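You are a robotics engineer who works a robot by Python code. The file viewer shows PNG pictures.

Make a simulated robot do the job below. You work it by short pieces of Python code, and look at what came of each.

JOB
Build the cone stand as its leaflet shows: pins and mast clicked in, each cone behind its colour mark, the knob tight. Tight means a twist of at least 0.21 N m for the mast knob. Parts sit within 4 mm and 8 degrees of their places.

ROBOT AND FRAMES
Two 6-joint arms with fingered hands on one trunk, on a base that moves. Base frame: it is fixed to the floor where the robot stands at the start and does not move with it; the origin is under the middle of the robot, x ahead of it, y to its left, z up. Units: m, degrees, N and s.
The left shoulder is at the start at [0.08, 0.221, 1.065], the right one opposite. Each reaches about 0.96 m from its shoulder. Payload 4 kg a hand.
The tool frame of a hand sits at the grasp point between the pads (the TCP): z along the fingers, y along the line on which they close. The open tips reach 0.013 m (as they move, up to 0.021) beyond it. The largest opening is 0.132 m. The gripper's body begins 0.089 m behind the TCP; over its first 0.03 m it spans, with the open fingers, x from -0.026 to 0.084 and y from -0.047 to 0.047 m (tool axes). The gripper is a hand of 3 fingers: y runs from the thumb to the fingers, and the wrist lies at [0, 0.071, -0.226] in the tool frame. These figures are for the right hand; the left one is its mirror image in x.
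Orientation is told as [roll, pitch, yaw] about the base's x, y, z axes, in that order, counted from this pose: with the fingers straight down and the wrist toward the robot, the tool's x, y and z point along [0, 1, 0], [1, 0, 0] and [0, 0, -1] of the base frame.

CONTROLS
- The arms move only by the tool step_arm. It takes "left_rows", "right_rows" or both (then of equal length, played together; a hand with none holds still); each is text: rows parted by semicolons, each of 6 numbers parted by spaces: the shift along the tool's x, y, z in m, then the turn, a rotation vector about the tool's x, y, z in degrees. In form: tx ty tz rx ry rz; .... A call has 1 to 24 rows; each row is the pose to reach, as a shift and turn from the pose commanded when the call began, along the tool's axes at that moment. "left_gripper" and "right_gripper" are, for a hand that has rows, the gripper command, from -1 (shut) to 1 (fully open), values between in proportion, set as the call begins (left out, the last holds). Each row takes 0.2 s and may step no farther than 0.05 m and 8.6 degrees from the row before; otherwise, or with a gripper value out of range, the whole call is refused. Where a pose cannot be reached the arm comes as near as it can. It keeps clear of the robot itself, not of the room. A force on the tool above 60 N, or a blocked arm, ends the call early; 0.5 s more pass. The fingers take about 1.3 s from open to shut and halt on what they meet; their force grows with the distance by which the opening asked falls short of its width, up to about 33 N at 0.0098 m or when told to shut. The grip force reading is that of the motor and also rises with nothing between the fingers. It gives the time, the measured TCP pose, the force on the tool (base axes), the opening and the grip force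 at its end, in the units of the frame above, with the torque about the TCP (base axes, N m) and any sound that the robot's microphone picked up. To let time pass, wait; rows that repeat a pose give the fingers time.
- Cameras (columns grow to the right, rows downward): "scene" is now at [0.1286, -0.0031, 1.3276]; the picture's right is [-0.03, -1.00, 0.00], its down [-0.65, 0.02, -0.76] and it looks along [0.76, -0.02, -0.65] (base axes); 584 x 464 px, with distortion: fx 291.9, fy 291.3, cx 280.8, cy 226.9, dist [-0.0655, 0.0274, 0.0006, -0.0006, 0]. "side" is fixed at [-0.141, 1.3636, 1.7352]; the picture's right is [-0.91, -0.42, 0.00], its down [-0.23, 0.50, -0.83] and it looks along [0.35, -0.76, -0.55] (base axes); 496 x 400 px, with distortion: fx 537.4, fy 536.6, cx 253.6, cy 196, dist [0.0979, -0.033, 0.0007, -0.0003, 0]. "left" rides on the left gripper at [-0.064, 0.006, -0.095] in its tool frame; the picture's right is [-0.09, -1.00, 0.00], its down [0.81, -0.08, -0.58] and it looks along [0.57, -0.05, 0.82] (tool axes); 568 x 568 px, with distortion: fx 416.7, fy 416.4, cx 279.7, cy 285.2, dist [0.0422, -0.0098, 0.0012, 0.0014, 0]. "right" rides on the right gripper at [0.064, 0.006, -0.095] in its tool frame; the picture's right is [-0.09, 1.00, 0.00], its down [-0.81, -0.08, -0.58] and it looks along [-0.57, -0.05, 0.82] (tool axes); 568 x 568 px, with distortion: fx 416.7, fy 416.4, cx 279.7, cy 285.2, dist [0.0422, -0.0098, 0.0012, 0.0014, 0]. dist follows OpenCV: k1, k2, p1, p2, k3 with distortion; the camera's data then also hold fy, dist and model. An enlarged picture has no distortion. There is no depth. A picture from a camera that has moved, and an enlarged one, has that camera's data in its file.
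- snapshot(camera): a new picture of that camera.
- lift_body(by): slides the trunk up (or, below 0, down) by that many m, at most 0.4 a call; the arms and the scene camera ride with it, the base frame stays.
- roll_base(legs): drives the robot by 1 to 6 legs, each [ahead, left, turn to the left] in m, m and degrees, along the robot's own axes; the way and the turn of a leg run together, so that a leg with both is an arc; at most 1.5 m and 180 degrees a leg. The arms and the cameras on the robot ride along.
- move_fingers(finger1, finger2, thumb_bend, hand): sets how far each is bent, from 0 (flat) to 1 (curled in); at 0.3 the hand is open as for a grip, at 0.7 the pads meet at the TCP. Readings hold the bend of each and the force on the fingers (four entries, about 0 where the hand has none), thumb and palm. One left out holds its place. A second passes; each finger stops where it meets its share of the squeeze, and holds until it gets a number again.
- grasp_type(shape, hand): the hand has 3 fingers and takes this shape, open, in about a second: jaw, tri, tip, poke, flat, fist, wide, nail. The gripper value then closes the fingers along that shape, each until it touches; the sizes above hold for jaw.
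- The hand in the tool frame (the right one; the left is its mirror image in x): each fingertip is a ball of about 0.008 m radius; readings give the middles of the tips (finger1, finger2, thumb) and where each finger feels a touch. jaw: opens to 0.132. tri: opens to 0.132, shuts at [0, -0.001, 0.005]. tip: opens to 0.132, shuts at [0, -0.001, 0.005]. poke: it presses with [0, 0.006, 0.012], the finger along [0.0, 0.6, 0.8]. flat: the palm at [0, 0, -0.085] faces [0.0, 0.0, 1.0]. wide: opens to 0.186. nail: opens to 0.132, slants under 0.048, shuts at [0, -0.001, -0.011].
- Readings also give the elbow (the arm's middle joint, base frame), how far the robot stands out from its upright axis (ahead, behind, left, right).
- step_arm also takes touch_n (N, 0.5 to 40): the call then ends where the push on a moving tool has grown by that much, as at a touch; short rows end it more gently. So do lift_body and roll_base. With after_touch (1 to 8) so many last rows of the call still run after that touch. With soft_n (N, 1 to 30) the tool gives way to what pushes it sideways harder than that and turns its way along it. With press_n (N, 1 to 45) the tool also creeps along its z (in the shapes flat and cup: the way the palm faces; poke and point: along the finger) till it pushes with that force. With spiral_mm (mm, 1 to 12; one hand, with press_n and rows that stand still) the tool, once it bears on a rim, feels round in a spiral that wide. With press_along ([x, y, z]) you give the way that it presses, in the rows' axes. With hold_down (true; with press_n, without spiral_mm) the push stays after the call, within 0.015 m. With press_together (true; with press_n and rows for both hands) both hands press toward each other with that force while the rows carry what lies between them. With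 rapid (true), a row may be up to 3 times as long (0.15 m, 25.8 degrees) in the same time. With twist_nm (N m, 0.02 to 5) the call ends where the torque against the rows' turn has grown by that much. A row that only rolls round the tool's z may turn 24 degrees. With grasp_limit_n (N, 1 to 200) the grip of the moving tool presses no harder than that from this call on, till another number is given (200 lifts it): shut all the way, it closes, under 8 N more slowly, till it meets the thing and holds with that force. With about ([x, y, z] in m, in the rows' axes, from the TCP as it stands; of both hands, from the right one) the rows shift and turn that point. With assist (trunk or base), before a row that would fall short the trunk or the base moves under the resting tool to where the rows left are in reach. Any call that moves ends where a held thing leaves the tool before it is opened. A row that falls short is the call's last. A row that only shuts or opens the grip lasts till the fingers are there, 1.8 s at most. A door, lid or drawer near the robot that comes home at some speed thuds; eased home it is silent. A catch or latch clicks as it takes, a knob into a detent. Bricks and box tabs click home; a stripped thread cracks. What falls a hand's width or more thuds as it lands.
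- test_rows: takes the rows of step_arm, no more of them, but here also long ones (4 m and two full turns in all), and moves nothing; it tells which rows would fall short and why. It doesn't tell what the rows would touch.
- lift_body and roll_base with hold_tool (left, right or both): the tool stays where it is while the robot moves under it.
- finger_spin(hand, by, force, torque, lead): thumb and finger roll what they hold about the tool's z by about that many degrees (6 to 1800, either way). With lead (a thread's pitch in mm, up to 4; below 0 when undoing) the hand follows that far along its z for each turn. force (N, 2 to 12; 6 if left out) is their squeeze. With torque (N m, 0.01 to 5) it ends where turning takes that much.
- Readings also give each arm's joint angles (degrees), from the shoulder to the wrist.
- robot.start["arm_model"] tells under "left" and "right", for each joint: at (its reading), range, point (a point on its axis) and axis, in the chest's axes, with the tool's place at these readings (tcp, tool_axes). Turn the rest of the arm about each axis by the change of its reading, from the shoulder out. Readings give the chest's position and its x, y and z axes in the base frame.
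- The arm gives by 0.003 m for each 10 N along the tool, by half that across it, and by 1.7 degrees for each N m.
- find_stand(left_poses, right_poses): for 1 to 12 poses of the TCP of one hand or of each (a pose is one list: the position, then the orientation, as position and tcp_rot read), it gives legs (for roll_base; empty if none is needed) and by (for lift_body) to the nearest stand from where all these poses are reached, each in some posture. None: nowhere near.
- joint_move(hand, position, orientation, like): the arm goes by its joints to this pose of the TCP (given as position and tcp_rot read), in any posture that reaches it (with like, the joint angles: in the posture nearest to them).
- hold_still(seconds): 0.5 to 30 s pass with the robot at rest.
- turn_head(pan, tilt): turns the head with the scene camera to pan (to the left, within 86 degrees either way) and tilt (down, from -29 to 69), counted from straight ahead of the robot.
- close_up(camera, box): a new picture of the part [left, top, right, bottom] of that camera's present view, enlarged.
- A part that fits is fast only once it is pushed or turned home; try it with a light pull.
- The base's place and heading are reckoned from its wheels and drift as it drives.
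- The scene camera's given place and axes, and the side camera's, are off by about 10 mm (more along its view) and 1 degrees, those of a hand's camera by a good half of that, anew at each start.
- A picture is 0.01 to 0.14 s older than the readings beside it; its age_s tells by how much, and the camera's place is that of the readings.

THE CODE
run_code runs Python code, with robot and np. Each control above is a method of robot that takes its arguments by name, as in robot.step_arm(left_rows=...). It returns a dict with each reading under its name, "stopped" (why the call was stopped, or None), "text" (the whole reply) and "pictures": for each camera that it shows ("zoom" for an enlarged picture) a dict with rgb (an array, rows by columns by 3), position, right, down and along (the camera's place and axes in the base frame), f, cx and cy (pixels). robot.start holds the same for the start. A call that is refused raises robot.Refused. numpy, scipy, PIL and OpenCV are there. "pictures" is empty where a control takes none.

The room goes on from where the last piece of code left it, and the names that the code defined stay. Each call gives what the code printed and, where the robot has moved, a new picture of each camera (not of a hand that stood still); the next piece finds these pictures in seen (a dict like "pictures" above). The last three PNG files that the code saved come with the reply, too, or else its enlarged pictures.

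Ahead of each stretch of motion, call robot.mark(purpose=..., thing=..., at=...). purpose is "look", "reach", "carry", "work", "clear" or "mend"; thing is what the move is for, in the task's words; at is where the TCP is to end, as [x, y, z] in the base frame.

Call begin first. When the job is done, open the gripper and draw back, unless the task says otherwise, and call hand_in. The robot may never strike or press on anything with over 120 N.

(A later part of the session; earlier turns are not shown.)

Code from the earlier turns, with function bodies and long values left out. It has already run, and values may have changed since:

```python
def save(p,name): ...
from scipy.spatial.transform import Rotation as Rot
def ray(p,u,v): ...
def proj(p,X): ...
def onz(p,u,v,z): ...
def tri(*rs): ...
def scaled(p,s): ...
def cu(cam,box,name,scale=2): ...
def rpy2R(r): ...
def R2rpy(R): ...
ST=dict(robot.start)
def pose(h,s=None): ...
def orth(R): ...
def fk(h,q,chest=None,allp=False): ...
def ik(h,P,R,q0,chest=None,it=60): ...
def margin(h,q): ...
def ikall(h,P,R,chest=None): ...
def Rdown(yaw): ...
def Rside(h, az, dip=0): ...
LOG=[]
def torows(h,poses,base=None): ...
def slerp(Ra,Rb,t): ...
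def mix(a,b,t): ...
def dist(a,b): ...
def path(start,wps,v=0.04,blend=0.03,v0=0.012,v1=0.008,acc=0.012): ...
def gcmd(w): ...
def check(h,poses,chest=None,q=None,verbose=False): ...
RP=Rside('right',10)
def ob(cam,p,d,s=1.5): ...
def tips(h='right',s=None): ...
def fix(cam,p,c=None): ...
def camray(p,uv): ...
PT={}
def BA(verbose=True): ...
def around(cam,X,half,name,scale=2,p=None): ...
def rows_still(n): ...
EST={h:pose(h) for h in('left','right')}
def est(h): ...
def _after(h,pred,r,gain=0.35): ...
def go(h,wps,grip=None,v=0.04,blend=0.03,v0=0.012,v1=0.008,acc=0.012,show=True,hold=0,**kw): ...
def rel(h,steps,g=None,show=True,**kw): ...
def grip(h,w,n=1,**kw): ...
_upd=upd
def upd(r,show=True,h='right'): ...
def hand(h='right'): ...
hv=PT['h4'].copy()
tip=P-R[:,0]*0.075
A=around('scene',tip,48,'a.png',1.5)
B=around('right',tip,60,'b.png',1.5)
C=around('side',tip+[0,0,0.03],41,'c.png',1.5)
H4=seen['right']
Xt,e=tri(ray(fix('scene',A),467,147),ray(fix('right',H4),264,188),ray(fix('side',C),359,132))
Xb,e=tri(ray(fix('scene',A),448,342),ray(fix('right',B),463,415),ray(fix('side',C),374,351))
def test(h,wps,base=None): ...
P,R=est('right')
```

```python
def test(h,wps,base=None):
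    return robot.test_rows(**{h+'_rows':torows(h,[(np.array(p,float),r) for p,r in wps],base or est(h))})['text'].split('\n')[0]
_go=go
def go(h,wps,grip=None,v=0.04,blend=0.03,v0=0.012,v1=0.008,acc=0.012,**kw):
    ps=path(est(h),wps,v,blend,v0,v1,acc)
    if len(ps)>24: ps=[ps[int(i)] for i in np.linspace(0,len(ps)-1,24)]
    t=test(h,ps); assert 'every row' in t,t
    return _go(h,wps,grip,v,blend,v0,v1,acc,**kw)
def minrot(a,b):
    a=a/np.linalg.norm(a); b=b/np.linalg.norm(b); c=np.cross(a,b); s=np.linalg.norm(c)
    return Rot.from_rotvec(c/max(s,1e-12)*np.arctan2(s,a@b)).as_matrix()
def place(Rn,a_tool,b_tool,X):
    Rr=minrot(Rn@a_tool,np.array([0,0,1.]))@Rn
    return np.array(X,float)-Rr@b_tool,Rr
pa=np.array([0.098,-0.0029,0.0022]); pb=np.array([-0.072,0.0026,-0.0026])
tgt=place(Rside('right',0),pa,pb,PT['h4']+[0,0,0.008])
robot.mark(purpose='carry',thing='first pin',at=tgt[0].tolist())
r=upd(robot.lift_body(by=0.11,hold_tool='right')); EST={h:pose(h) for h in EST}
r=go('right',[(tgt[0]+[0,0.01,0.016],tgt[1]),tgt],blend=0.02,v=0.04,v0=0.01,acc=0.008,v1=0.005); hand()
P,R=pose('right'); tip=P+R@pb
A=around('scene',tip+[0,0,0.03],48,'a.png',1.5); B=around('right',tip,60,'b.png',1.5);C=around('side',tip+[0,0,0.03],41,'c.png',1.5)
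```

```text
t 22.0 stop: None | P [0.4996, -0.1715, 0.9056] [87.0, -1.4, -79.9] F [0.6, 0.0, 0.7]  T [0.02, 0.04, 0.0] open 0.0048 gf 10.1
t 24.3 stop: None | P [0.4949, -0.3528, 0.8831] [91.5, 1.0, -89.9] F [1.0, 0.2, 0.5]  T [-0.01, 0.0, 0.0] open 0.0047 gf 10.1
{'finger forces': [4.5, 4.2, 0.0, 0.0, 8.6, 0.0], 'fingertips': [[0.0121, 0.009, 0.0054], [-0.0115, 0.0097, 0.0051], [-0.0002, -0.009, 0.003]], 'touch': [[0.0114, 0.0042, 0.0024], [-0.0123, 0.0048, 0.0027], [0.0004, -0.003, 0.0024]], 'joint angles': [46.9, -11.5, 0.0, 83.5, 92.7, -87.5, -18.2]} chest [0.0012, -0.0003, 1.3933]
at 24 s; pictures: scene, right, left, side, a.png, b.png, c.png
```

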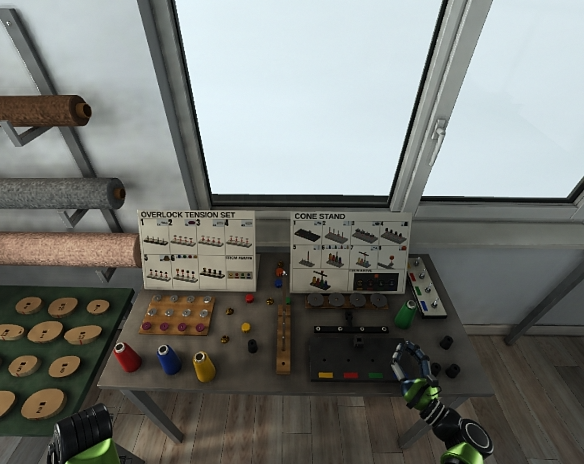

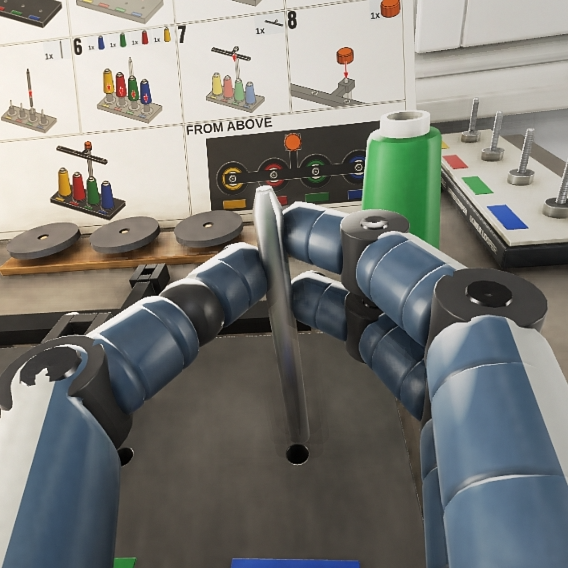

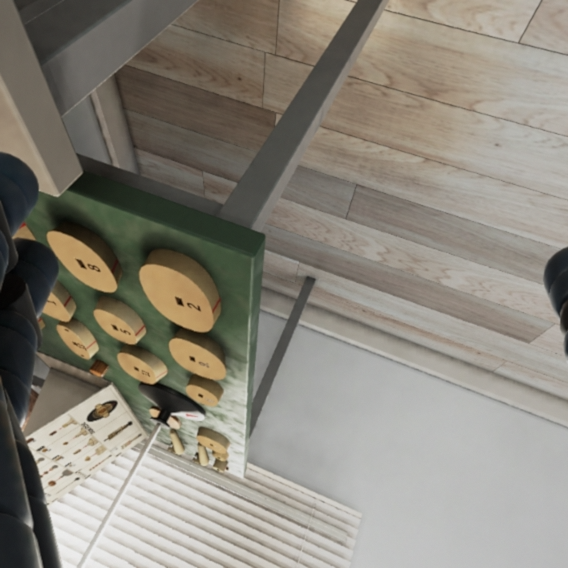

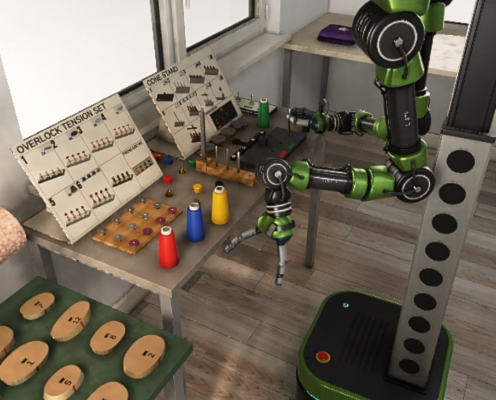

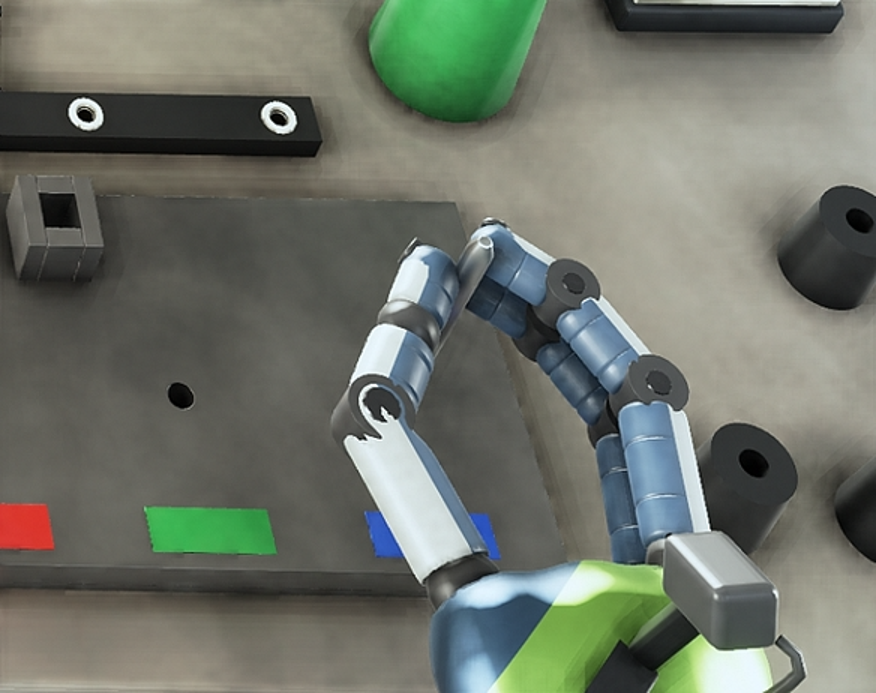

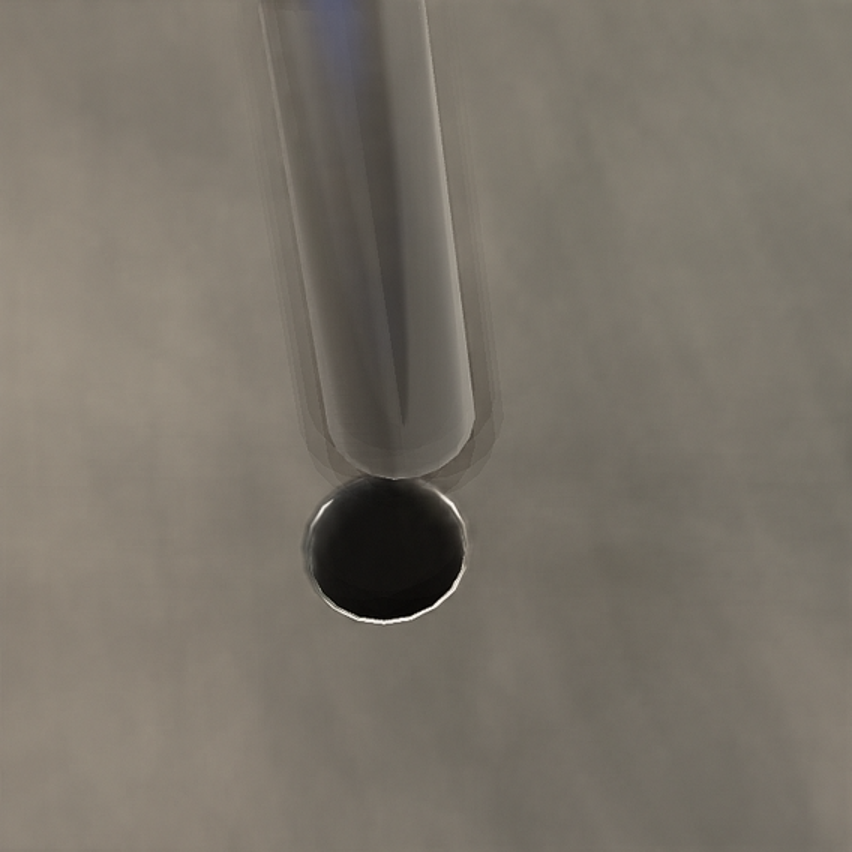

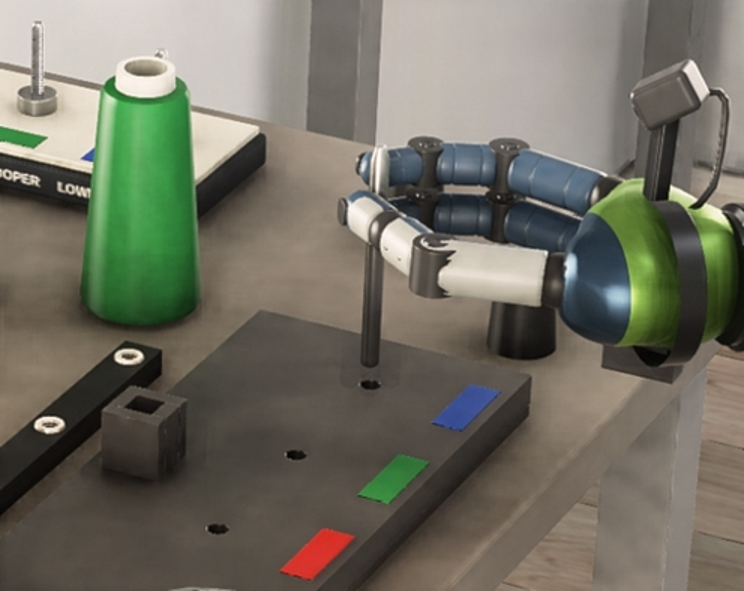

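```python
Bf,Cf=fix('right',B),fix('side',C)
Xh,e=tri(ray(Bf,385,550),ray(Cf,369.5,384)); print('hole',Xh,e,onz(Bf,385,550,0.8015))
Xp,e=tri(ray(Bf,400,418),ray(Cf,370,361)); print('pin',Xp,e,R.T@(Xp-P))
print('d',Xh-Xp, R.T@(Xh-Xp))
Xt,e=tri(ray(fix('scene',A),486,243),ray(fix('right',seen['right']),264,188),ray(Cf,379,149)); print('top',Xt,R.T@(Xt-P),e)
print('block',[R.T@(tri(ray(Cf,*uv),(P+R@np.array([-.05,y,0]),R[:,2]))[0]-P) for uv in[(603,368),(675,381)] for y in (0,)])
```

```text
hole [ 0.4927 -0.3511  0.8026] [0.1, 0.1] [ 0.4934 -0.351   0.8015]
pin [ 0.4937 -0.3528  0.8124] [0.0, 0.0] [-0.0706  0.0012 -0.003 ]
d [-0.001   0.0017 -0.0098] [-0.0098 -0.0015 -0.0012]
top [ 0.494  -0.3525  0.9098] [ 0.0267 -0.0007 -0.0002] [1.0, 0.8, 1.0]
block [array([-0.0495,  0.0003, -0.1043]), array([-0.0488,  0.0006, -0.135 ])]
at 24 s; pictures: none, as the robot has not moved
```

```python
def relw(h,ds,**kw):
    P,R=est(h); return rel(h,[R.T@np.array(d,float) for d in ds],**kw)
robot.mark(purpose='work',thing='first pin',at=[0.494,-0.351,0.857])
c=np.array([-0.0007,0.0018,0])
r=relw('right',[c+[0,0,-z] for z in (0.003,0.006,0.010,0.014,0.018,0.022,0.025,0.028,0.031)],touch_n=6); hand()
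P,R=pose('right'); tip=PT['h4']
B=around('right',tip+[0,0,0.03],130,'b.png',1.5);C=around('side',tip+[0,0,0.03],41,'c.png',1.5)
```

```text
t 26.3 stop: stopped in row 7 (right hand): the force on the tool changed by as much as was asked; the commanded pose now lies on the row's line, as far along as the tool got | P [0.4944, -0.3504, 0.8645] [91.3, 1.2, -90.1] F [0.7, 0.7, 0.3]  T [0.01, -0.01, 0.0] open 0.0047 gf 10.4
    {'stopped in row 7 (right hand)': "the force on the tool changed by as much as was asked; the commanded pose now lies on the row's line, as far along as the tool got"}
{'finger forces': [4.6, 3.5, 0.0, 0.1, 8.2, 0.1], 'fingertips': [[0.0125, 0.0088, 0.0052], [-0.0121, 0.0103, 0.0038], [-0.0002, -0.009, 0.003]], 'touch': [[0.0109, 0.0052, 0.0035], [-0.0126, 0.0047, 0.0028], [-0.0003, -0.0027, 0.0022]], 'joint angles': [46.8, -10.5, 0.0, 79.3, 92.8, -87.6, -21.3]} chest [0.0015, -0.0005, 1.3932]
at 26 s; pictures: scene, right, side, b.png, c.png
```

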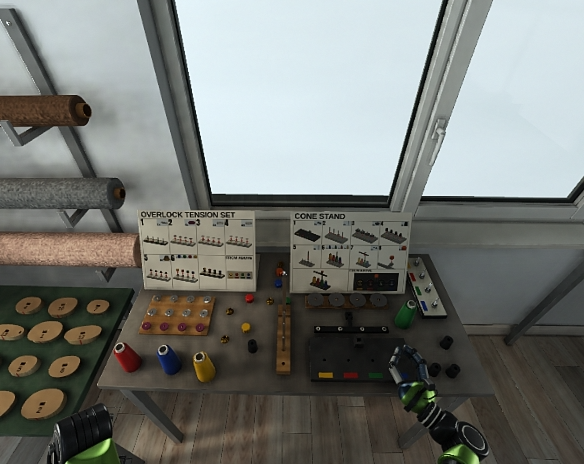

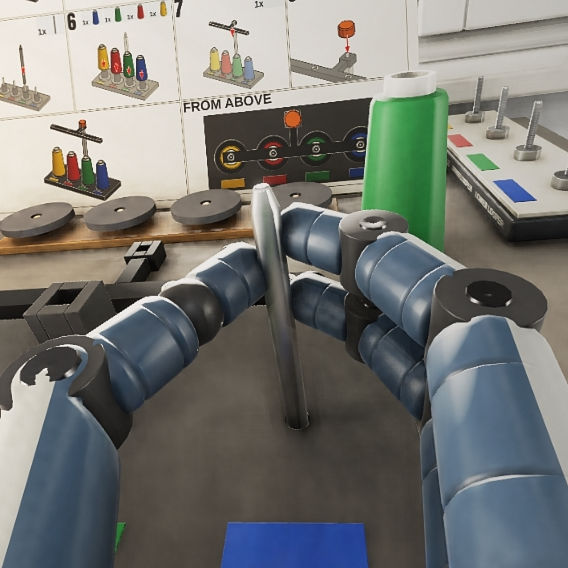

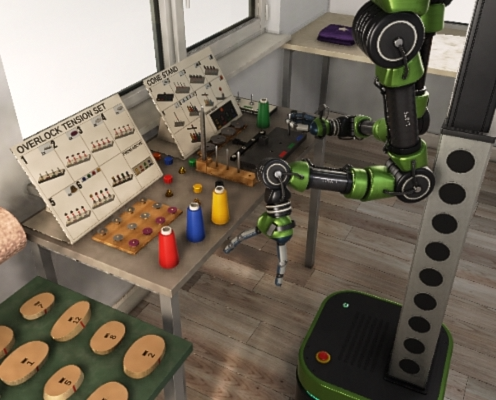

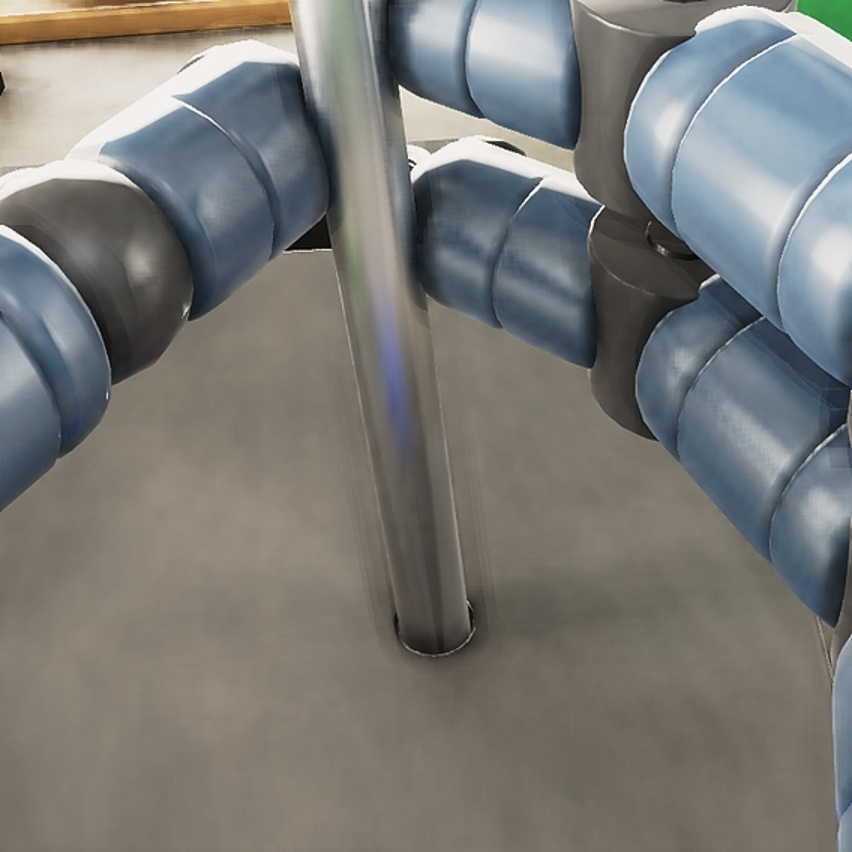

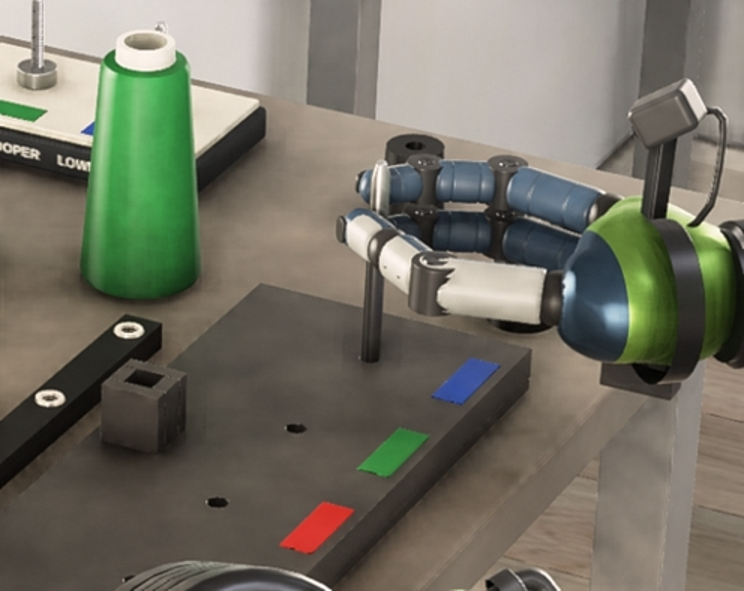

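```python
r=grip('right',0,1,grasp_limit_n=22); hand()
r=relw('right',[[0,0,-z] for z in (0.002,0.004,0.006,0.008,0.010)],touch_n=28); hand()
P,R=pose('right'); tip=PT['h4']
B=around('right',P,130,'b.png',1.5);C=around('side',tip+[0,0,0.03],41,'c.png',1.5)
```

```text
t 27.1 stop: None | P [0.4969, -0.3496, 0.8662] [91.4, 1.1, -90.0] F [5.0, 0.1, 0.9] [2.03, 0.15, -1.48] T [-0.02, 0.0, -0.01] open 0.0022 gf 21.7
{'finger forces': [0.0, 6.3, 0.1, 0.1, 0.0, 0.1], 'fingertips': [[0.0113, 0.003, 0.003], [-0.0126, 0.0049, 0.0025], [0.0004, -0.0023, 0.0001]], 'touch': [None, [-0.0099, 0.0041, -0.0023], None], 'joint angles': [46.5, -10.3, 0.0, 79.3, 93.0, -87.4, -21.3]} chest [0.0031, -0.0006, 1.3933]
t 28.5 stop: None | P [0.4981, -0.3519, 0.86] [91.7, 1.3, -90.1] F [7.2, 0.8, 6.7]  T [-0.04, 0.0, 0.0] open 0.0003 gf 21.9
{'finger forces': [0.1, 7.1, 0.0, 0.0, 0.1, 0.0], 'fingertips': [[0.0113, 0.003, 0.003], [-0.012, 0.0043, 0.0034], [-0.0001, -0.002, 0.0012]], 'touch': [None, [-0.0091, 0.0029, -0.0022], None], 'joint angles': [46.5, -9.4, 0.0, 77.0, 93.3, -87.6, -22.7]} chest [0.0014, 0.0007, 1.3942]
at 28 s; pictures: scene, right, side, b.png, c.png
```

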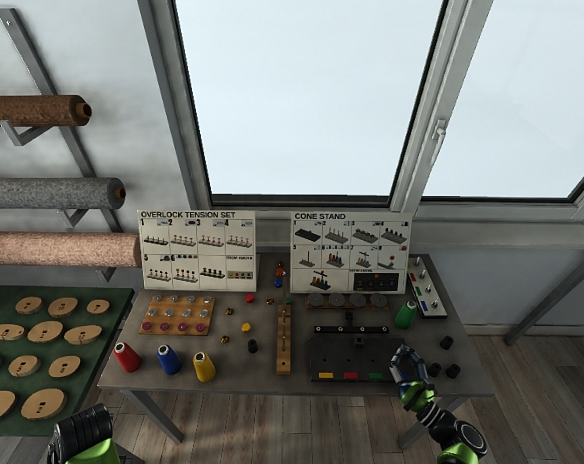

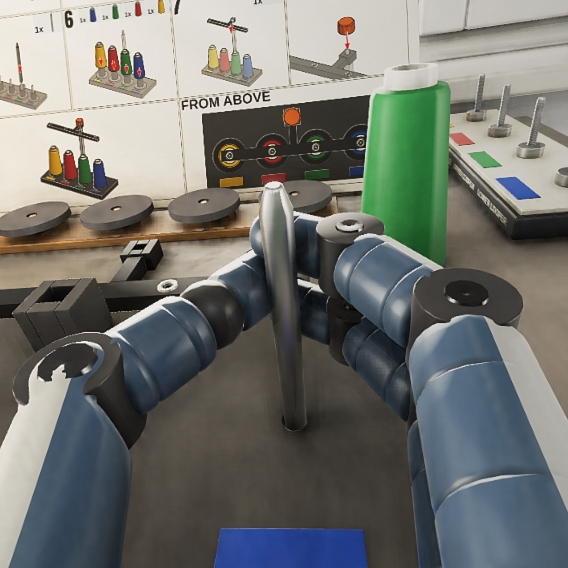

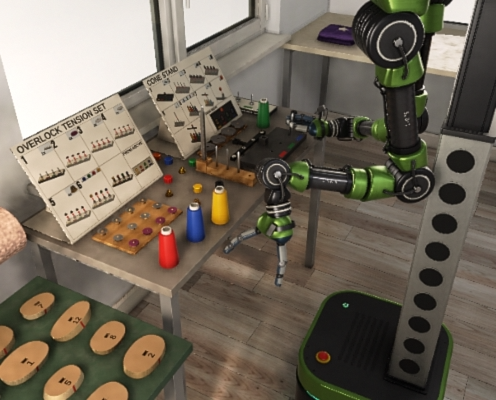

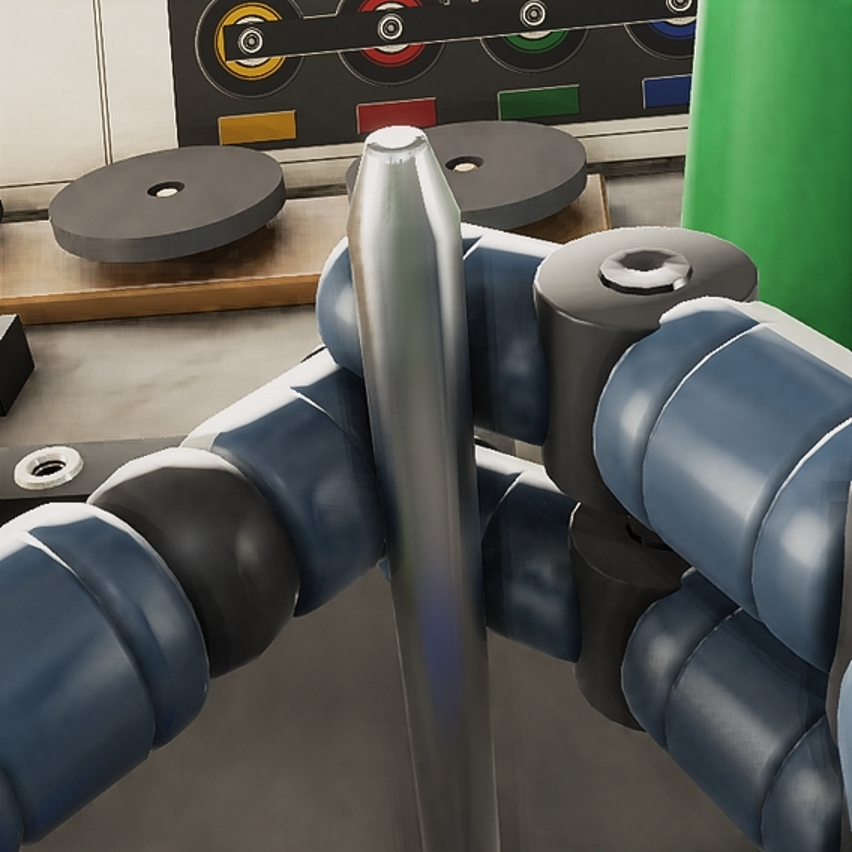

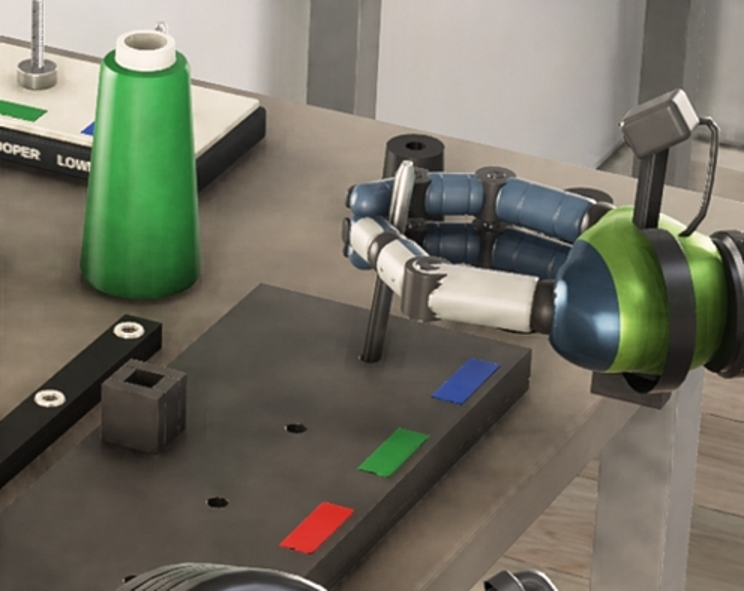

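```python
robot.mark(purpose='mend',thing='first pin',at=[0.493,-0.351,0.864])
r=rel('right',[[0.002,0,-0.001],[0.004,0,-0.002]],g=0.024,grasp_limit_n=10); hand()
EST['right']=pose('right')
P,R=pose('right'); tip=PT['h4']
A=around('scene',tip+[0,0,0.05],48,'a.png',1.5);B=around('right',P-R[:,0]*0.015,150,'b.png',1.5);C=around('side',tip+[0,0,0.03],41,'c.png',1.5)
```

```text
t 29.4 stop: None | P [0.4911, -0.3509, 0.861] [91.4, 1.5, -89.9] F [-0.8, 1.0, -0.1]  T [-0.02, 0.0, -0.01] open 0.0264 gf 0.0
{'finger forces': [0.1, 0.1, 0.1, 0.0, 0.0, 0.0], 'fingertips': [[0.0121, 0.0216, 0.0052], [-0.0125, 0.023, 0.0053], [0.0003, -0.0213, 0.0045]], 'joint angles': [47.1, -10.2, 0.0, 77.9, 93.0, -88.1, -22.2]} chest [0.0003, 0.0002, 1.3931]
at 29 s; pictures: scene, right, side, a.png, b.png, c.png
```

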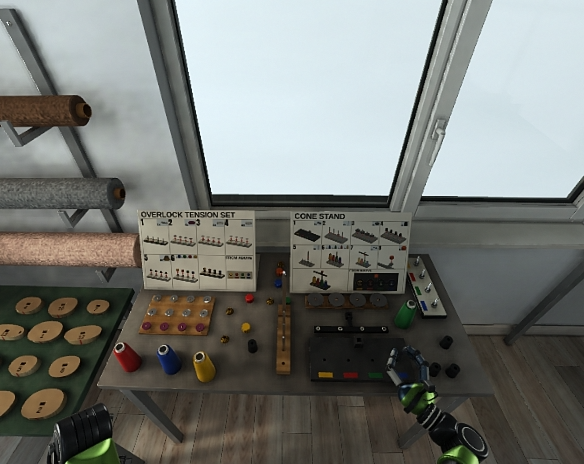

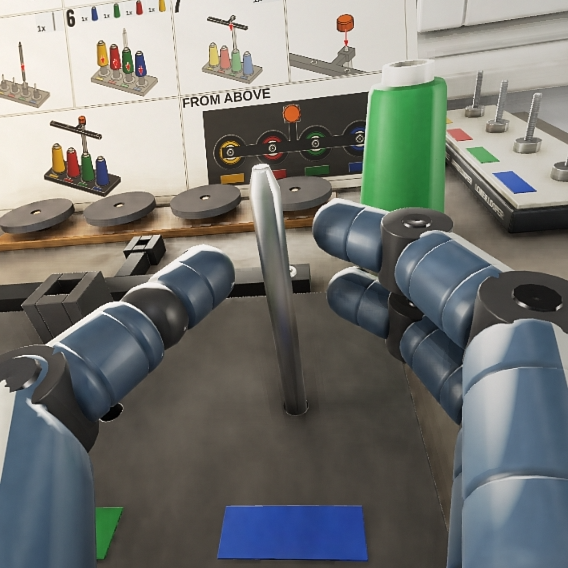

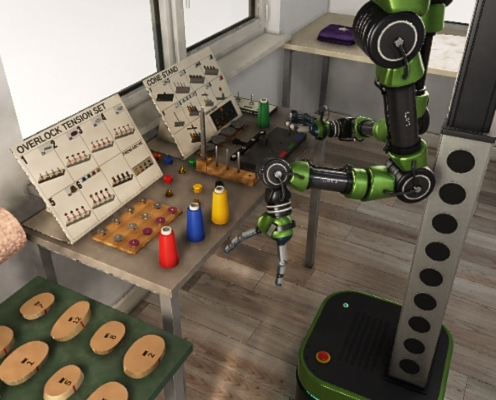

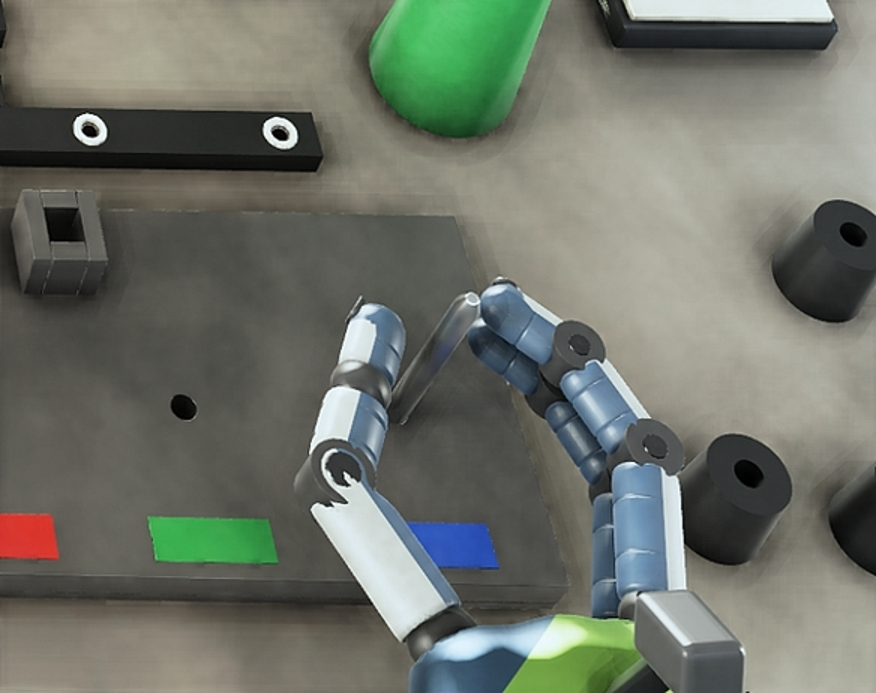

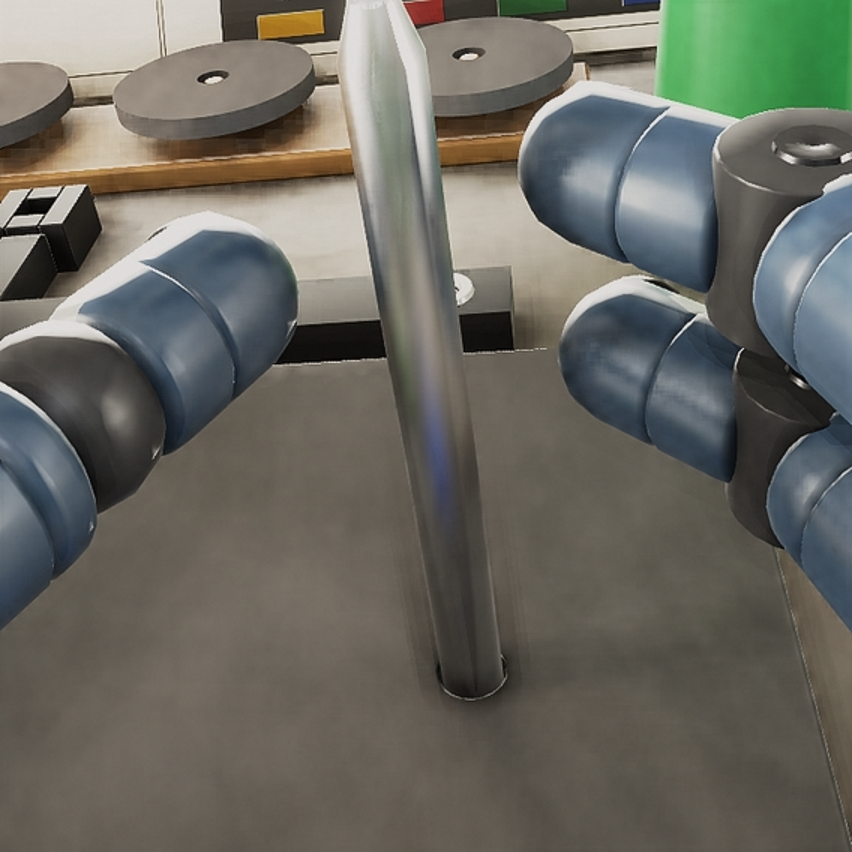

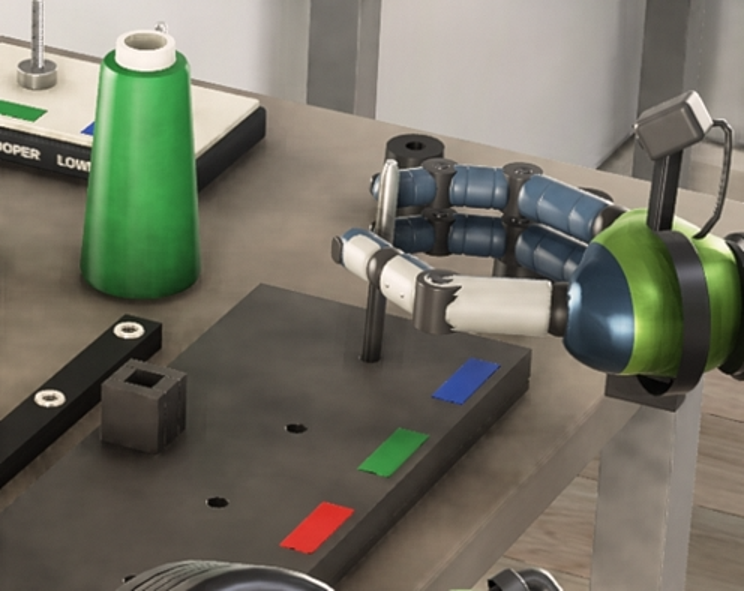

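```python
Hf=fix('right',seen['right'])
Xt,e=tri(ray(fix('scene',A),472,299),ray(Hf,261,167),ray(fix('side',C),391,163)); print('top',Xt,R.T@(Xt-P),e)
Xt2,e=tri(ray(Hf,261,167),ray(fix('side',C),391,163)); print('top',Xt2,R.T@(Xt2-P),e)
print('hole',onz(fix('right',B),472,672,0.8015),tri(ray(fix('right',B),472,672),ray(fix('side',C),369.5,357)))
Xj,e=tri(ray(fix('scene',A),578,344),ray(fix('right',B),812,148),ray(fix('side',C),444,162)); print('dip hub',R.T@(Xj-P),e)
Xj,e=tri(ray(fix('scene',A),654,446),ray(Hf,537,298),ray(fix('side',C),523,167)); print('pip hub',R.T@(Xj-P),e)
```

```text
top [ 0.4879 -0.3515  0.8939] [ 0.033  -0.0002 -0.0024] [0.3, 1.4, 1.4]
top [ 0.4881 -0.3514  0.8939] [ 0.033  -0.0003 -0.0022] [1.4, 1.4]
hole [ 0.4956 -0.3514  0.8015] (array([ 0.4934, -0.3515,  0.8031]), [0.7, 0.7])
dip hub [ 0.0216  0.0344 -0.0132] [0.3, 0.5, 0.7]
pip hub [ 0.022   0.0454 -0.0447] [0.4, 0.7, 0.5]
at 29 s; pictures: none, as the robot has not moved
```

```python
PRESS=np.array([-0.020,0.0265,-0.0013])
P,R=est('right'); top=P+R@np.array([0.032,-0.0003,-0.0020])
R1=Rside('right',0); over=top+[0,0,0.004]-R1@PRESS
robot.mark(purpose='work',thing='first pin',at=(over-[0,0,0.012]).tolist())
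r=go('right',[(np.r_[P[:2],over[2]+0.004],R1),(over+[0,0,0.003],R1),(over,R1)],blend=0.008,v=0.025,v0=0.01,acc=0.008,v1=0.004)
P,R=pose('right')
A=around('scene',top,48,'a.png',1.5);B=around('right',top,110,'b.png',1.5);C=around('side',top,41,'c.png',1.5)
```

```text
t 31.1 stop: None | P [0.4901, -0.3253, 0.9171] [89.9, -0.1, -90.0] F [-0.3, 0.0, 0.1]  T [-0.02, 0.0, 0.0] open 0.025 gf 0.1
at 31 s; pictures: scene, right, side, a.png, b.png, c.png
```

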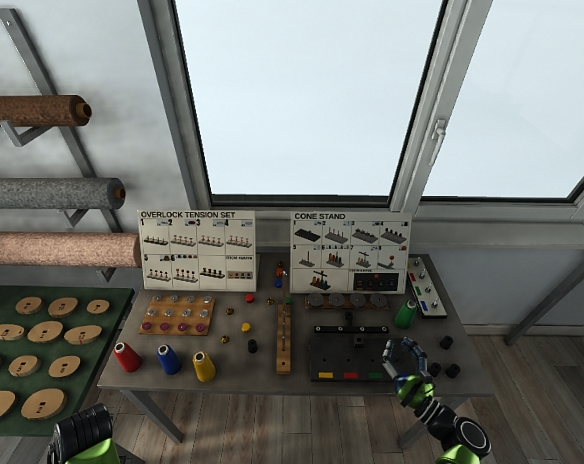

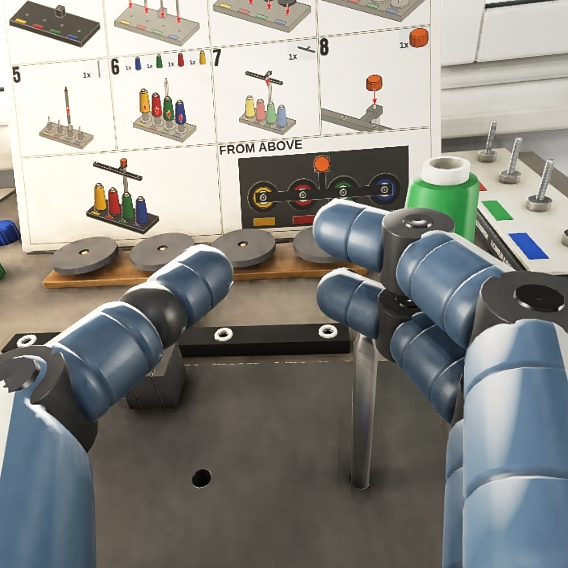

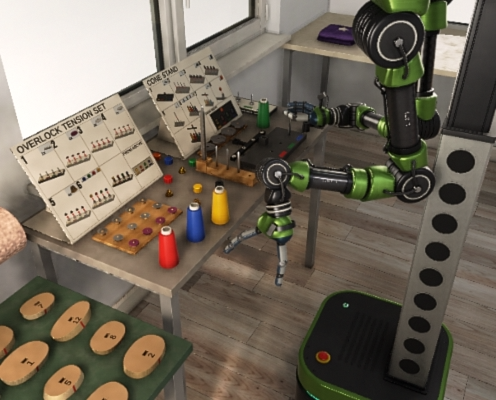

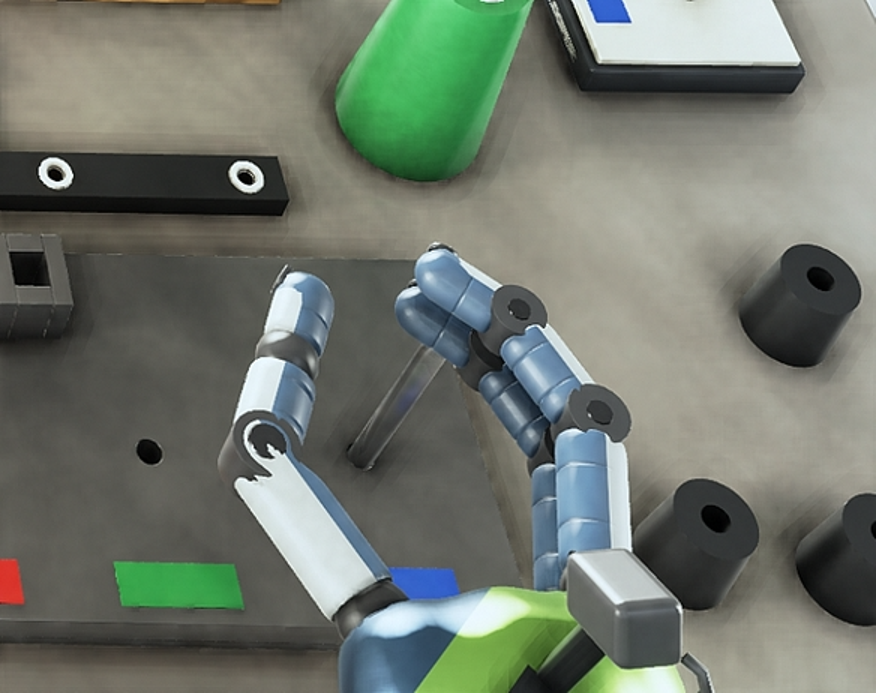

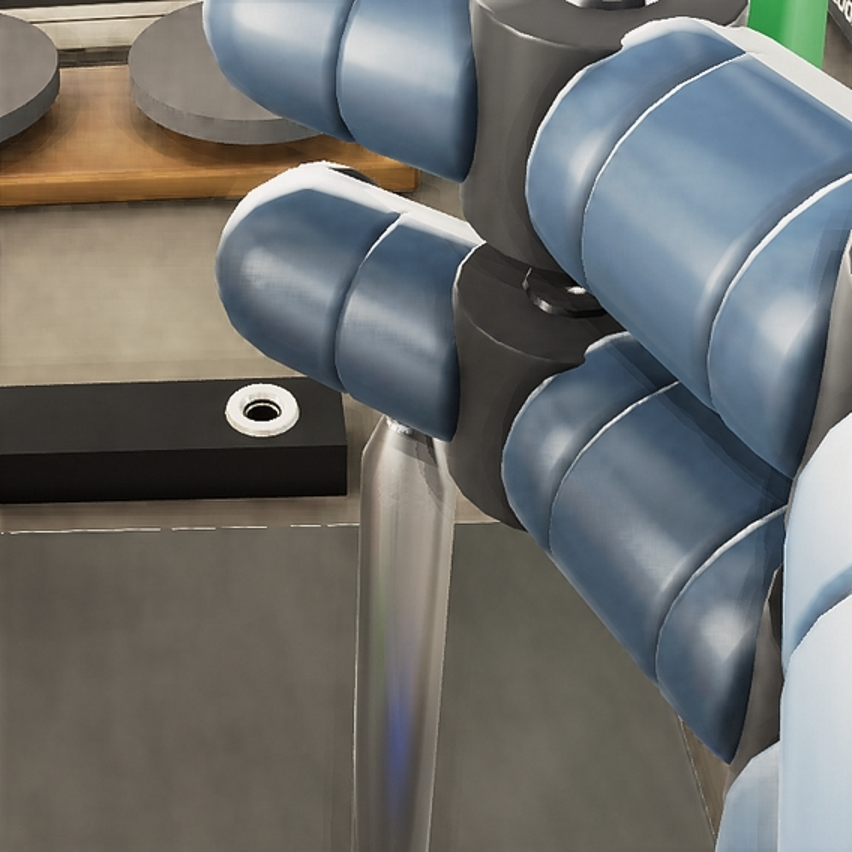

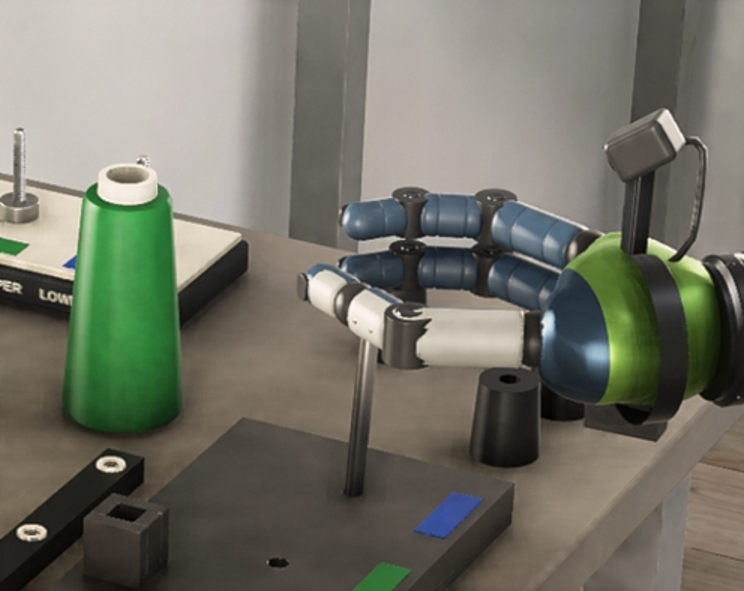

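```python
for z in(0.892,0.894): print(R.T@(onz(fix('right',B),410,418,z)-P))
r=relw('right',[[0.0003,-0.0003,-z] for z in (0.004,0.007,0.009,0.011,0.013,0.015,0.017,0.019)],touch_n=28); hand()
P,R=pose('right')
B=around('right',top-[0,0,0.03],140,'b.png',1.5);C=around('side',top-[0,0,0.03],41,'c.png',1.5)
```

```text
[-0.0251  0.0248  0.0004]
[-0.0231  0.0244 -0.0018]
t 33.1 stop: None | P [0.4908, -0.3255, 0.9033] [90.6, -1.0, -90.0] F [0.0, -1.2, 14.6]  T [-0.43, 0.02, 0.02] open 0.0239 gf 0.1
    {'heard': 'snap'}
{'finger forces': [0.0, 15.5, 0.0, 0.0, 0.1, 0.1], 'fingertips': [[0.0128, 0.0202, 0.0042], [-0.0122, 0.0199, 0.006], [0.0003, -0.0213, 0.0045]], 'touch': [None, [-0.0161, 0.025, -0.0002], None], 'joint angles': [43.5, -16.0, 0.0, 91.7, 91.4, -83.5, -15.4]} chest [-0.0011, 0.0011, 1.3941]
at 33 s; pictures: scene, right, side, b.png, c.png
```

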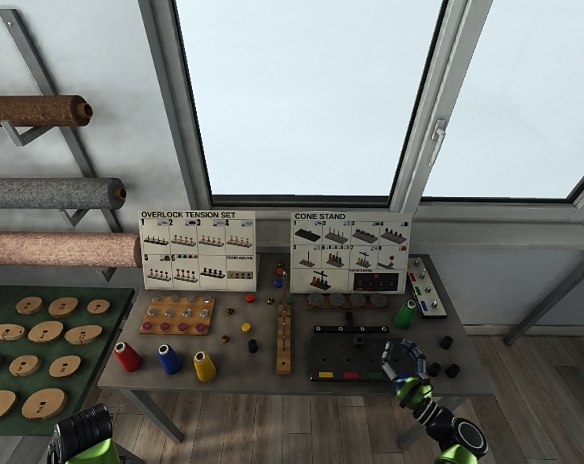

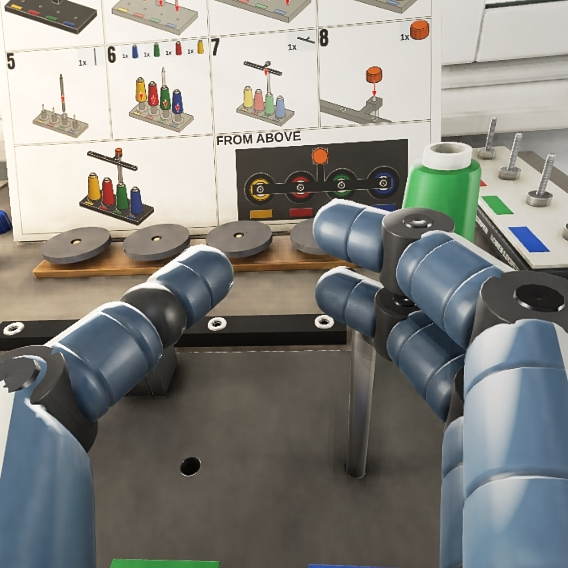

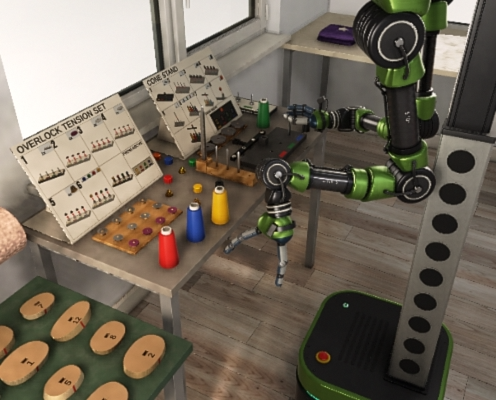

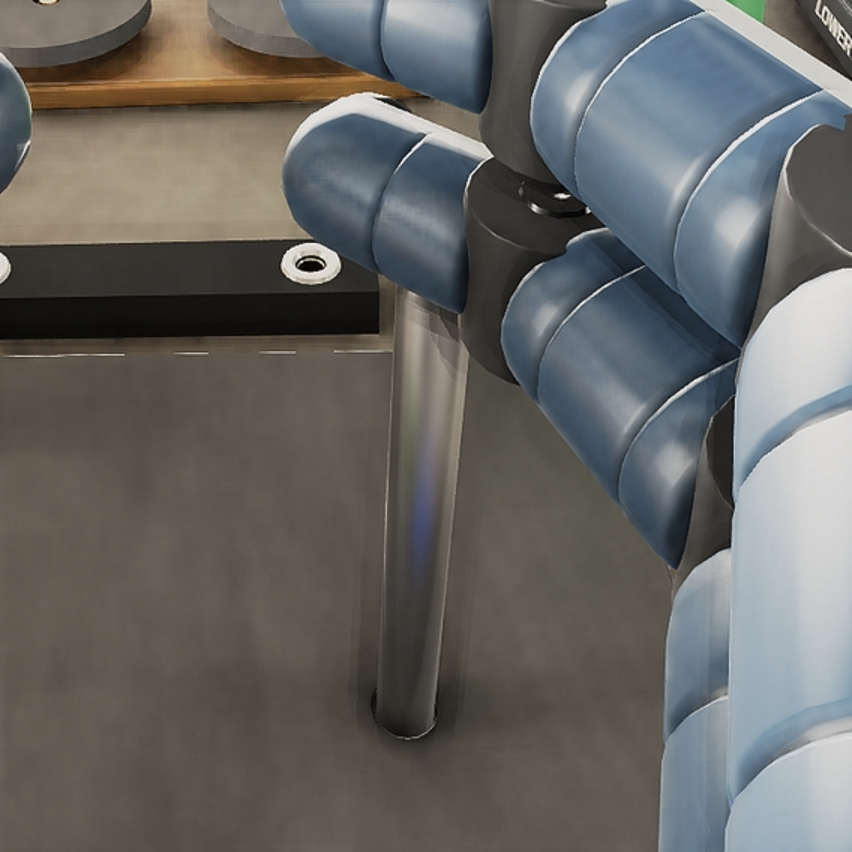

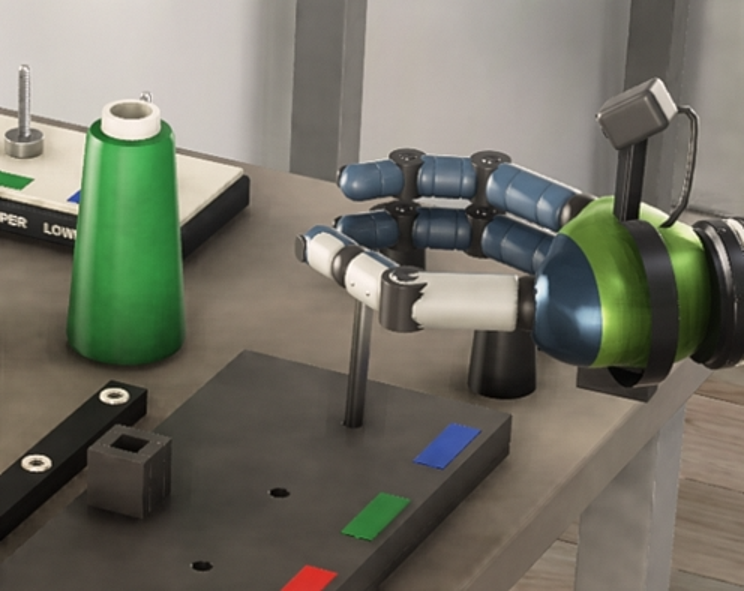

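```python
EST['right']=(np.array([0.4905,-0.3257,0.898]),Rside('right',0))
HP={4:np.array([0.4935,-0.3513,0.8015])}
def pullcheck(n,az):
    R1=Rside('right',az); P,R=est('right'); g=HP[n]+[0,0,0.062]-R1@np.array([0,0.0003,0.0025])
    robot.mark(purpose='work',thing='pin, light pull',at=g.tolist())
    go('right',[(np.r_[P[:2],0.913],R1),(np.r_[g[:2],0.913],R1),(g,R1)],blend=0.008,v=0.025,v0=0.01,acc=0.008,v1=0.006)
    grip('right',0,1,grasp_limit_n=10); hand()
    r=relw('right',[[0,0,z] for z in(0.001,0.002,0.003,0.004)],touch_n=3); hand(); return r
r=pullcheck(4,0)
P,R=pose('right')
B=around('right',P-[0,0,0.015],150,'b.png',1.5);C=around('side',top-[0,0,0.03],41,'c.png',1.5)
```

```text
t 34.7 stop: None | P [0.4911, -0.3494, 0.8633] [90.0, -0.1, -90.2] F [0.7, -0.2, -0.1]  T [0.03, 0.02, 0.03] open 0.0248 gf 0.1
t 36.3 stop: None | P [0.4914, -0.3491, 0.863] [89.9, -0.1, -90.2] F [0.2, 0.4, 0.4] [0.18, -0.02, 0.07] T [0.02, 0.0, 0.02] open 0.005 gf 9.3
{'finger forces': [4.2, 4.2, 0.0, 0.0, 8.8, 0.0], 'fingertips': [[0.0124, 0.0097, 0.0051], [-0.0123, 0.0089, 0.0056], [0.0006, -0.0091, 0.0028]], 'touch': [[0.0107, 0.0049, 0.0022], [-0.0115, 0.0047, 0.0027], [0.0, -0.0018, 0.0019]], 'joint angles': [47.2, -11.1, 0.0, 80.6, 90.9, -87.2, -20.6]} chest [0.0014, 0.0003, 1.3942]
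t 37.6 stop: stopped in row 4 (right hand): the force on the tool changed by as much as was asked; the commanded pose now lies on the row's line, as far along as the tool got | P [0.4912, -0.3493, 0.8634] [89.9, -0.1, -90.2] F [0.5, -0.4, -0.2]  T [0.05, -0.01, -0.03] open 0.0045 gf 9.5
    {'stopped in row 4 (right hand)': "the force on the tool changed by as much as was asked; the commanded pose now lies on the row's line, as far along as the tool got"}
{'finger forces': [3.9, 4.2, 0.1, 0.0, 9.1, 0.1], 'fingertips': [[0.0124, 0.0097, 0.0051], [-0.0123, 0.0089, 0.0056], [0.0006, -0.0091, 0.0028]], 'touch': [[0.0106, 0.005, 0.0018], [-0.0113, 0.0051, 0.0037], [0.0006, -0.0023, 0.002]], 'joint angles': [47.2, -11.1, 0.0, 80.8, 90.9, -87.2, -20.5]} chest [0.0017, 0.0001, 1.3942]
at 38 s; pictures: scene, right, side, b.png, c.png
```

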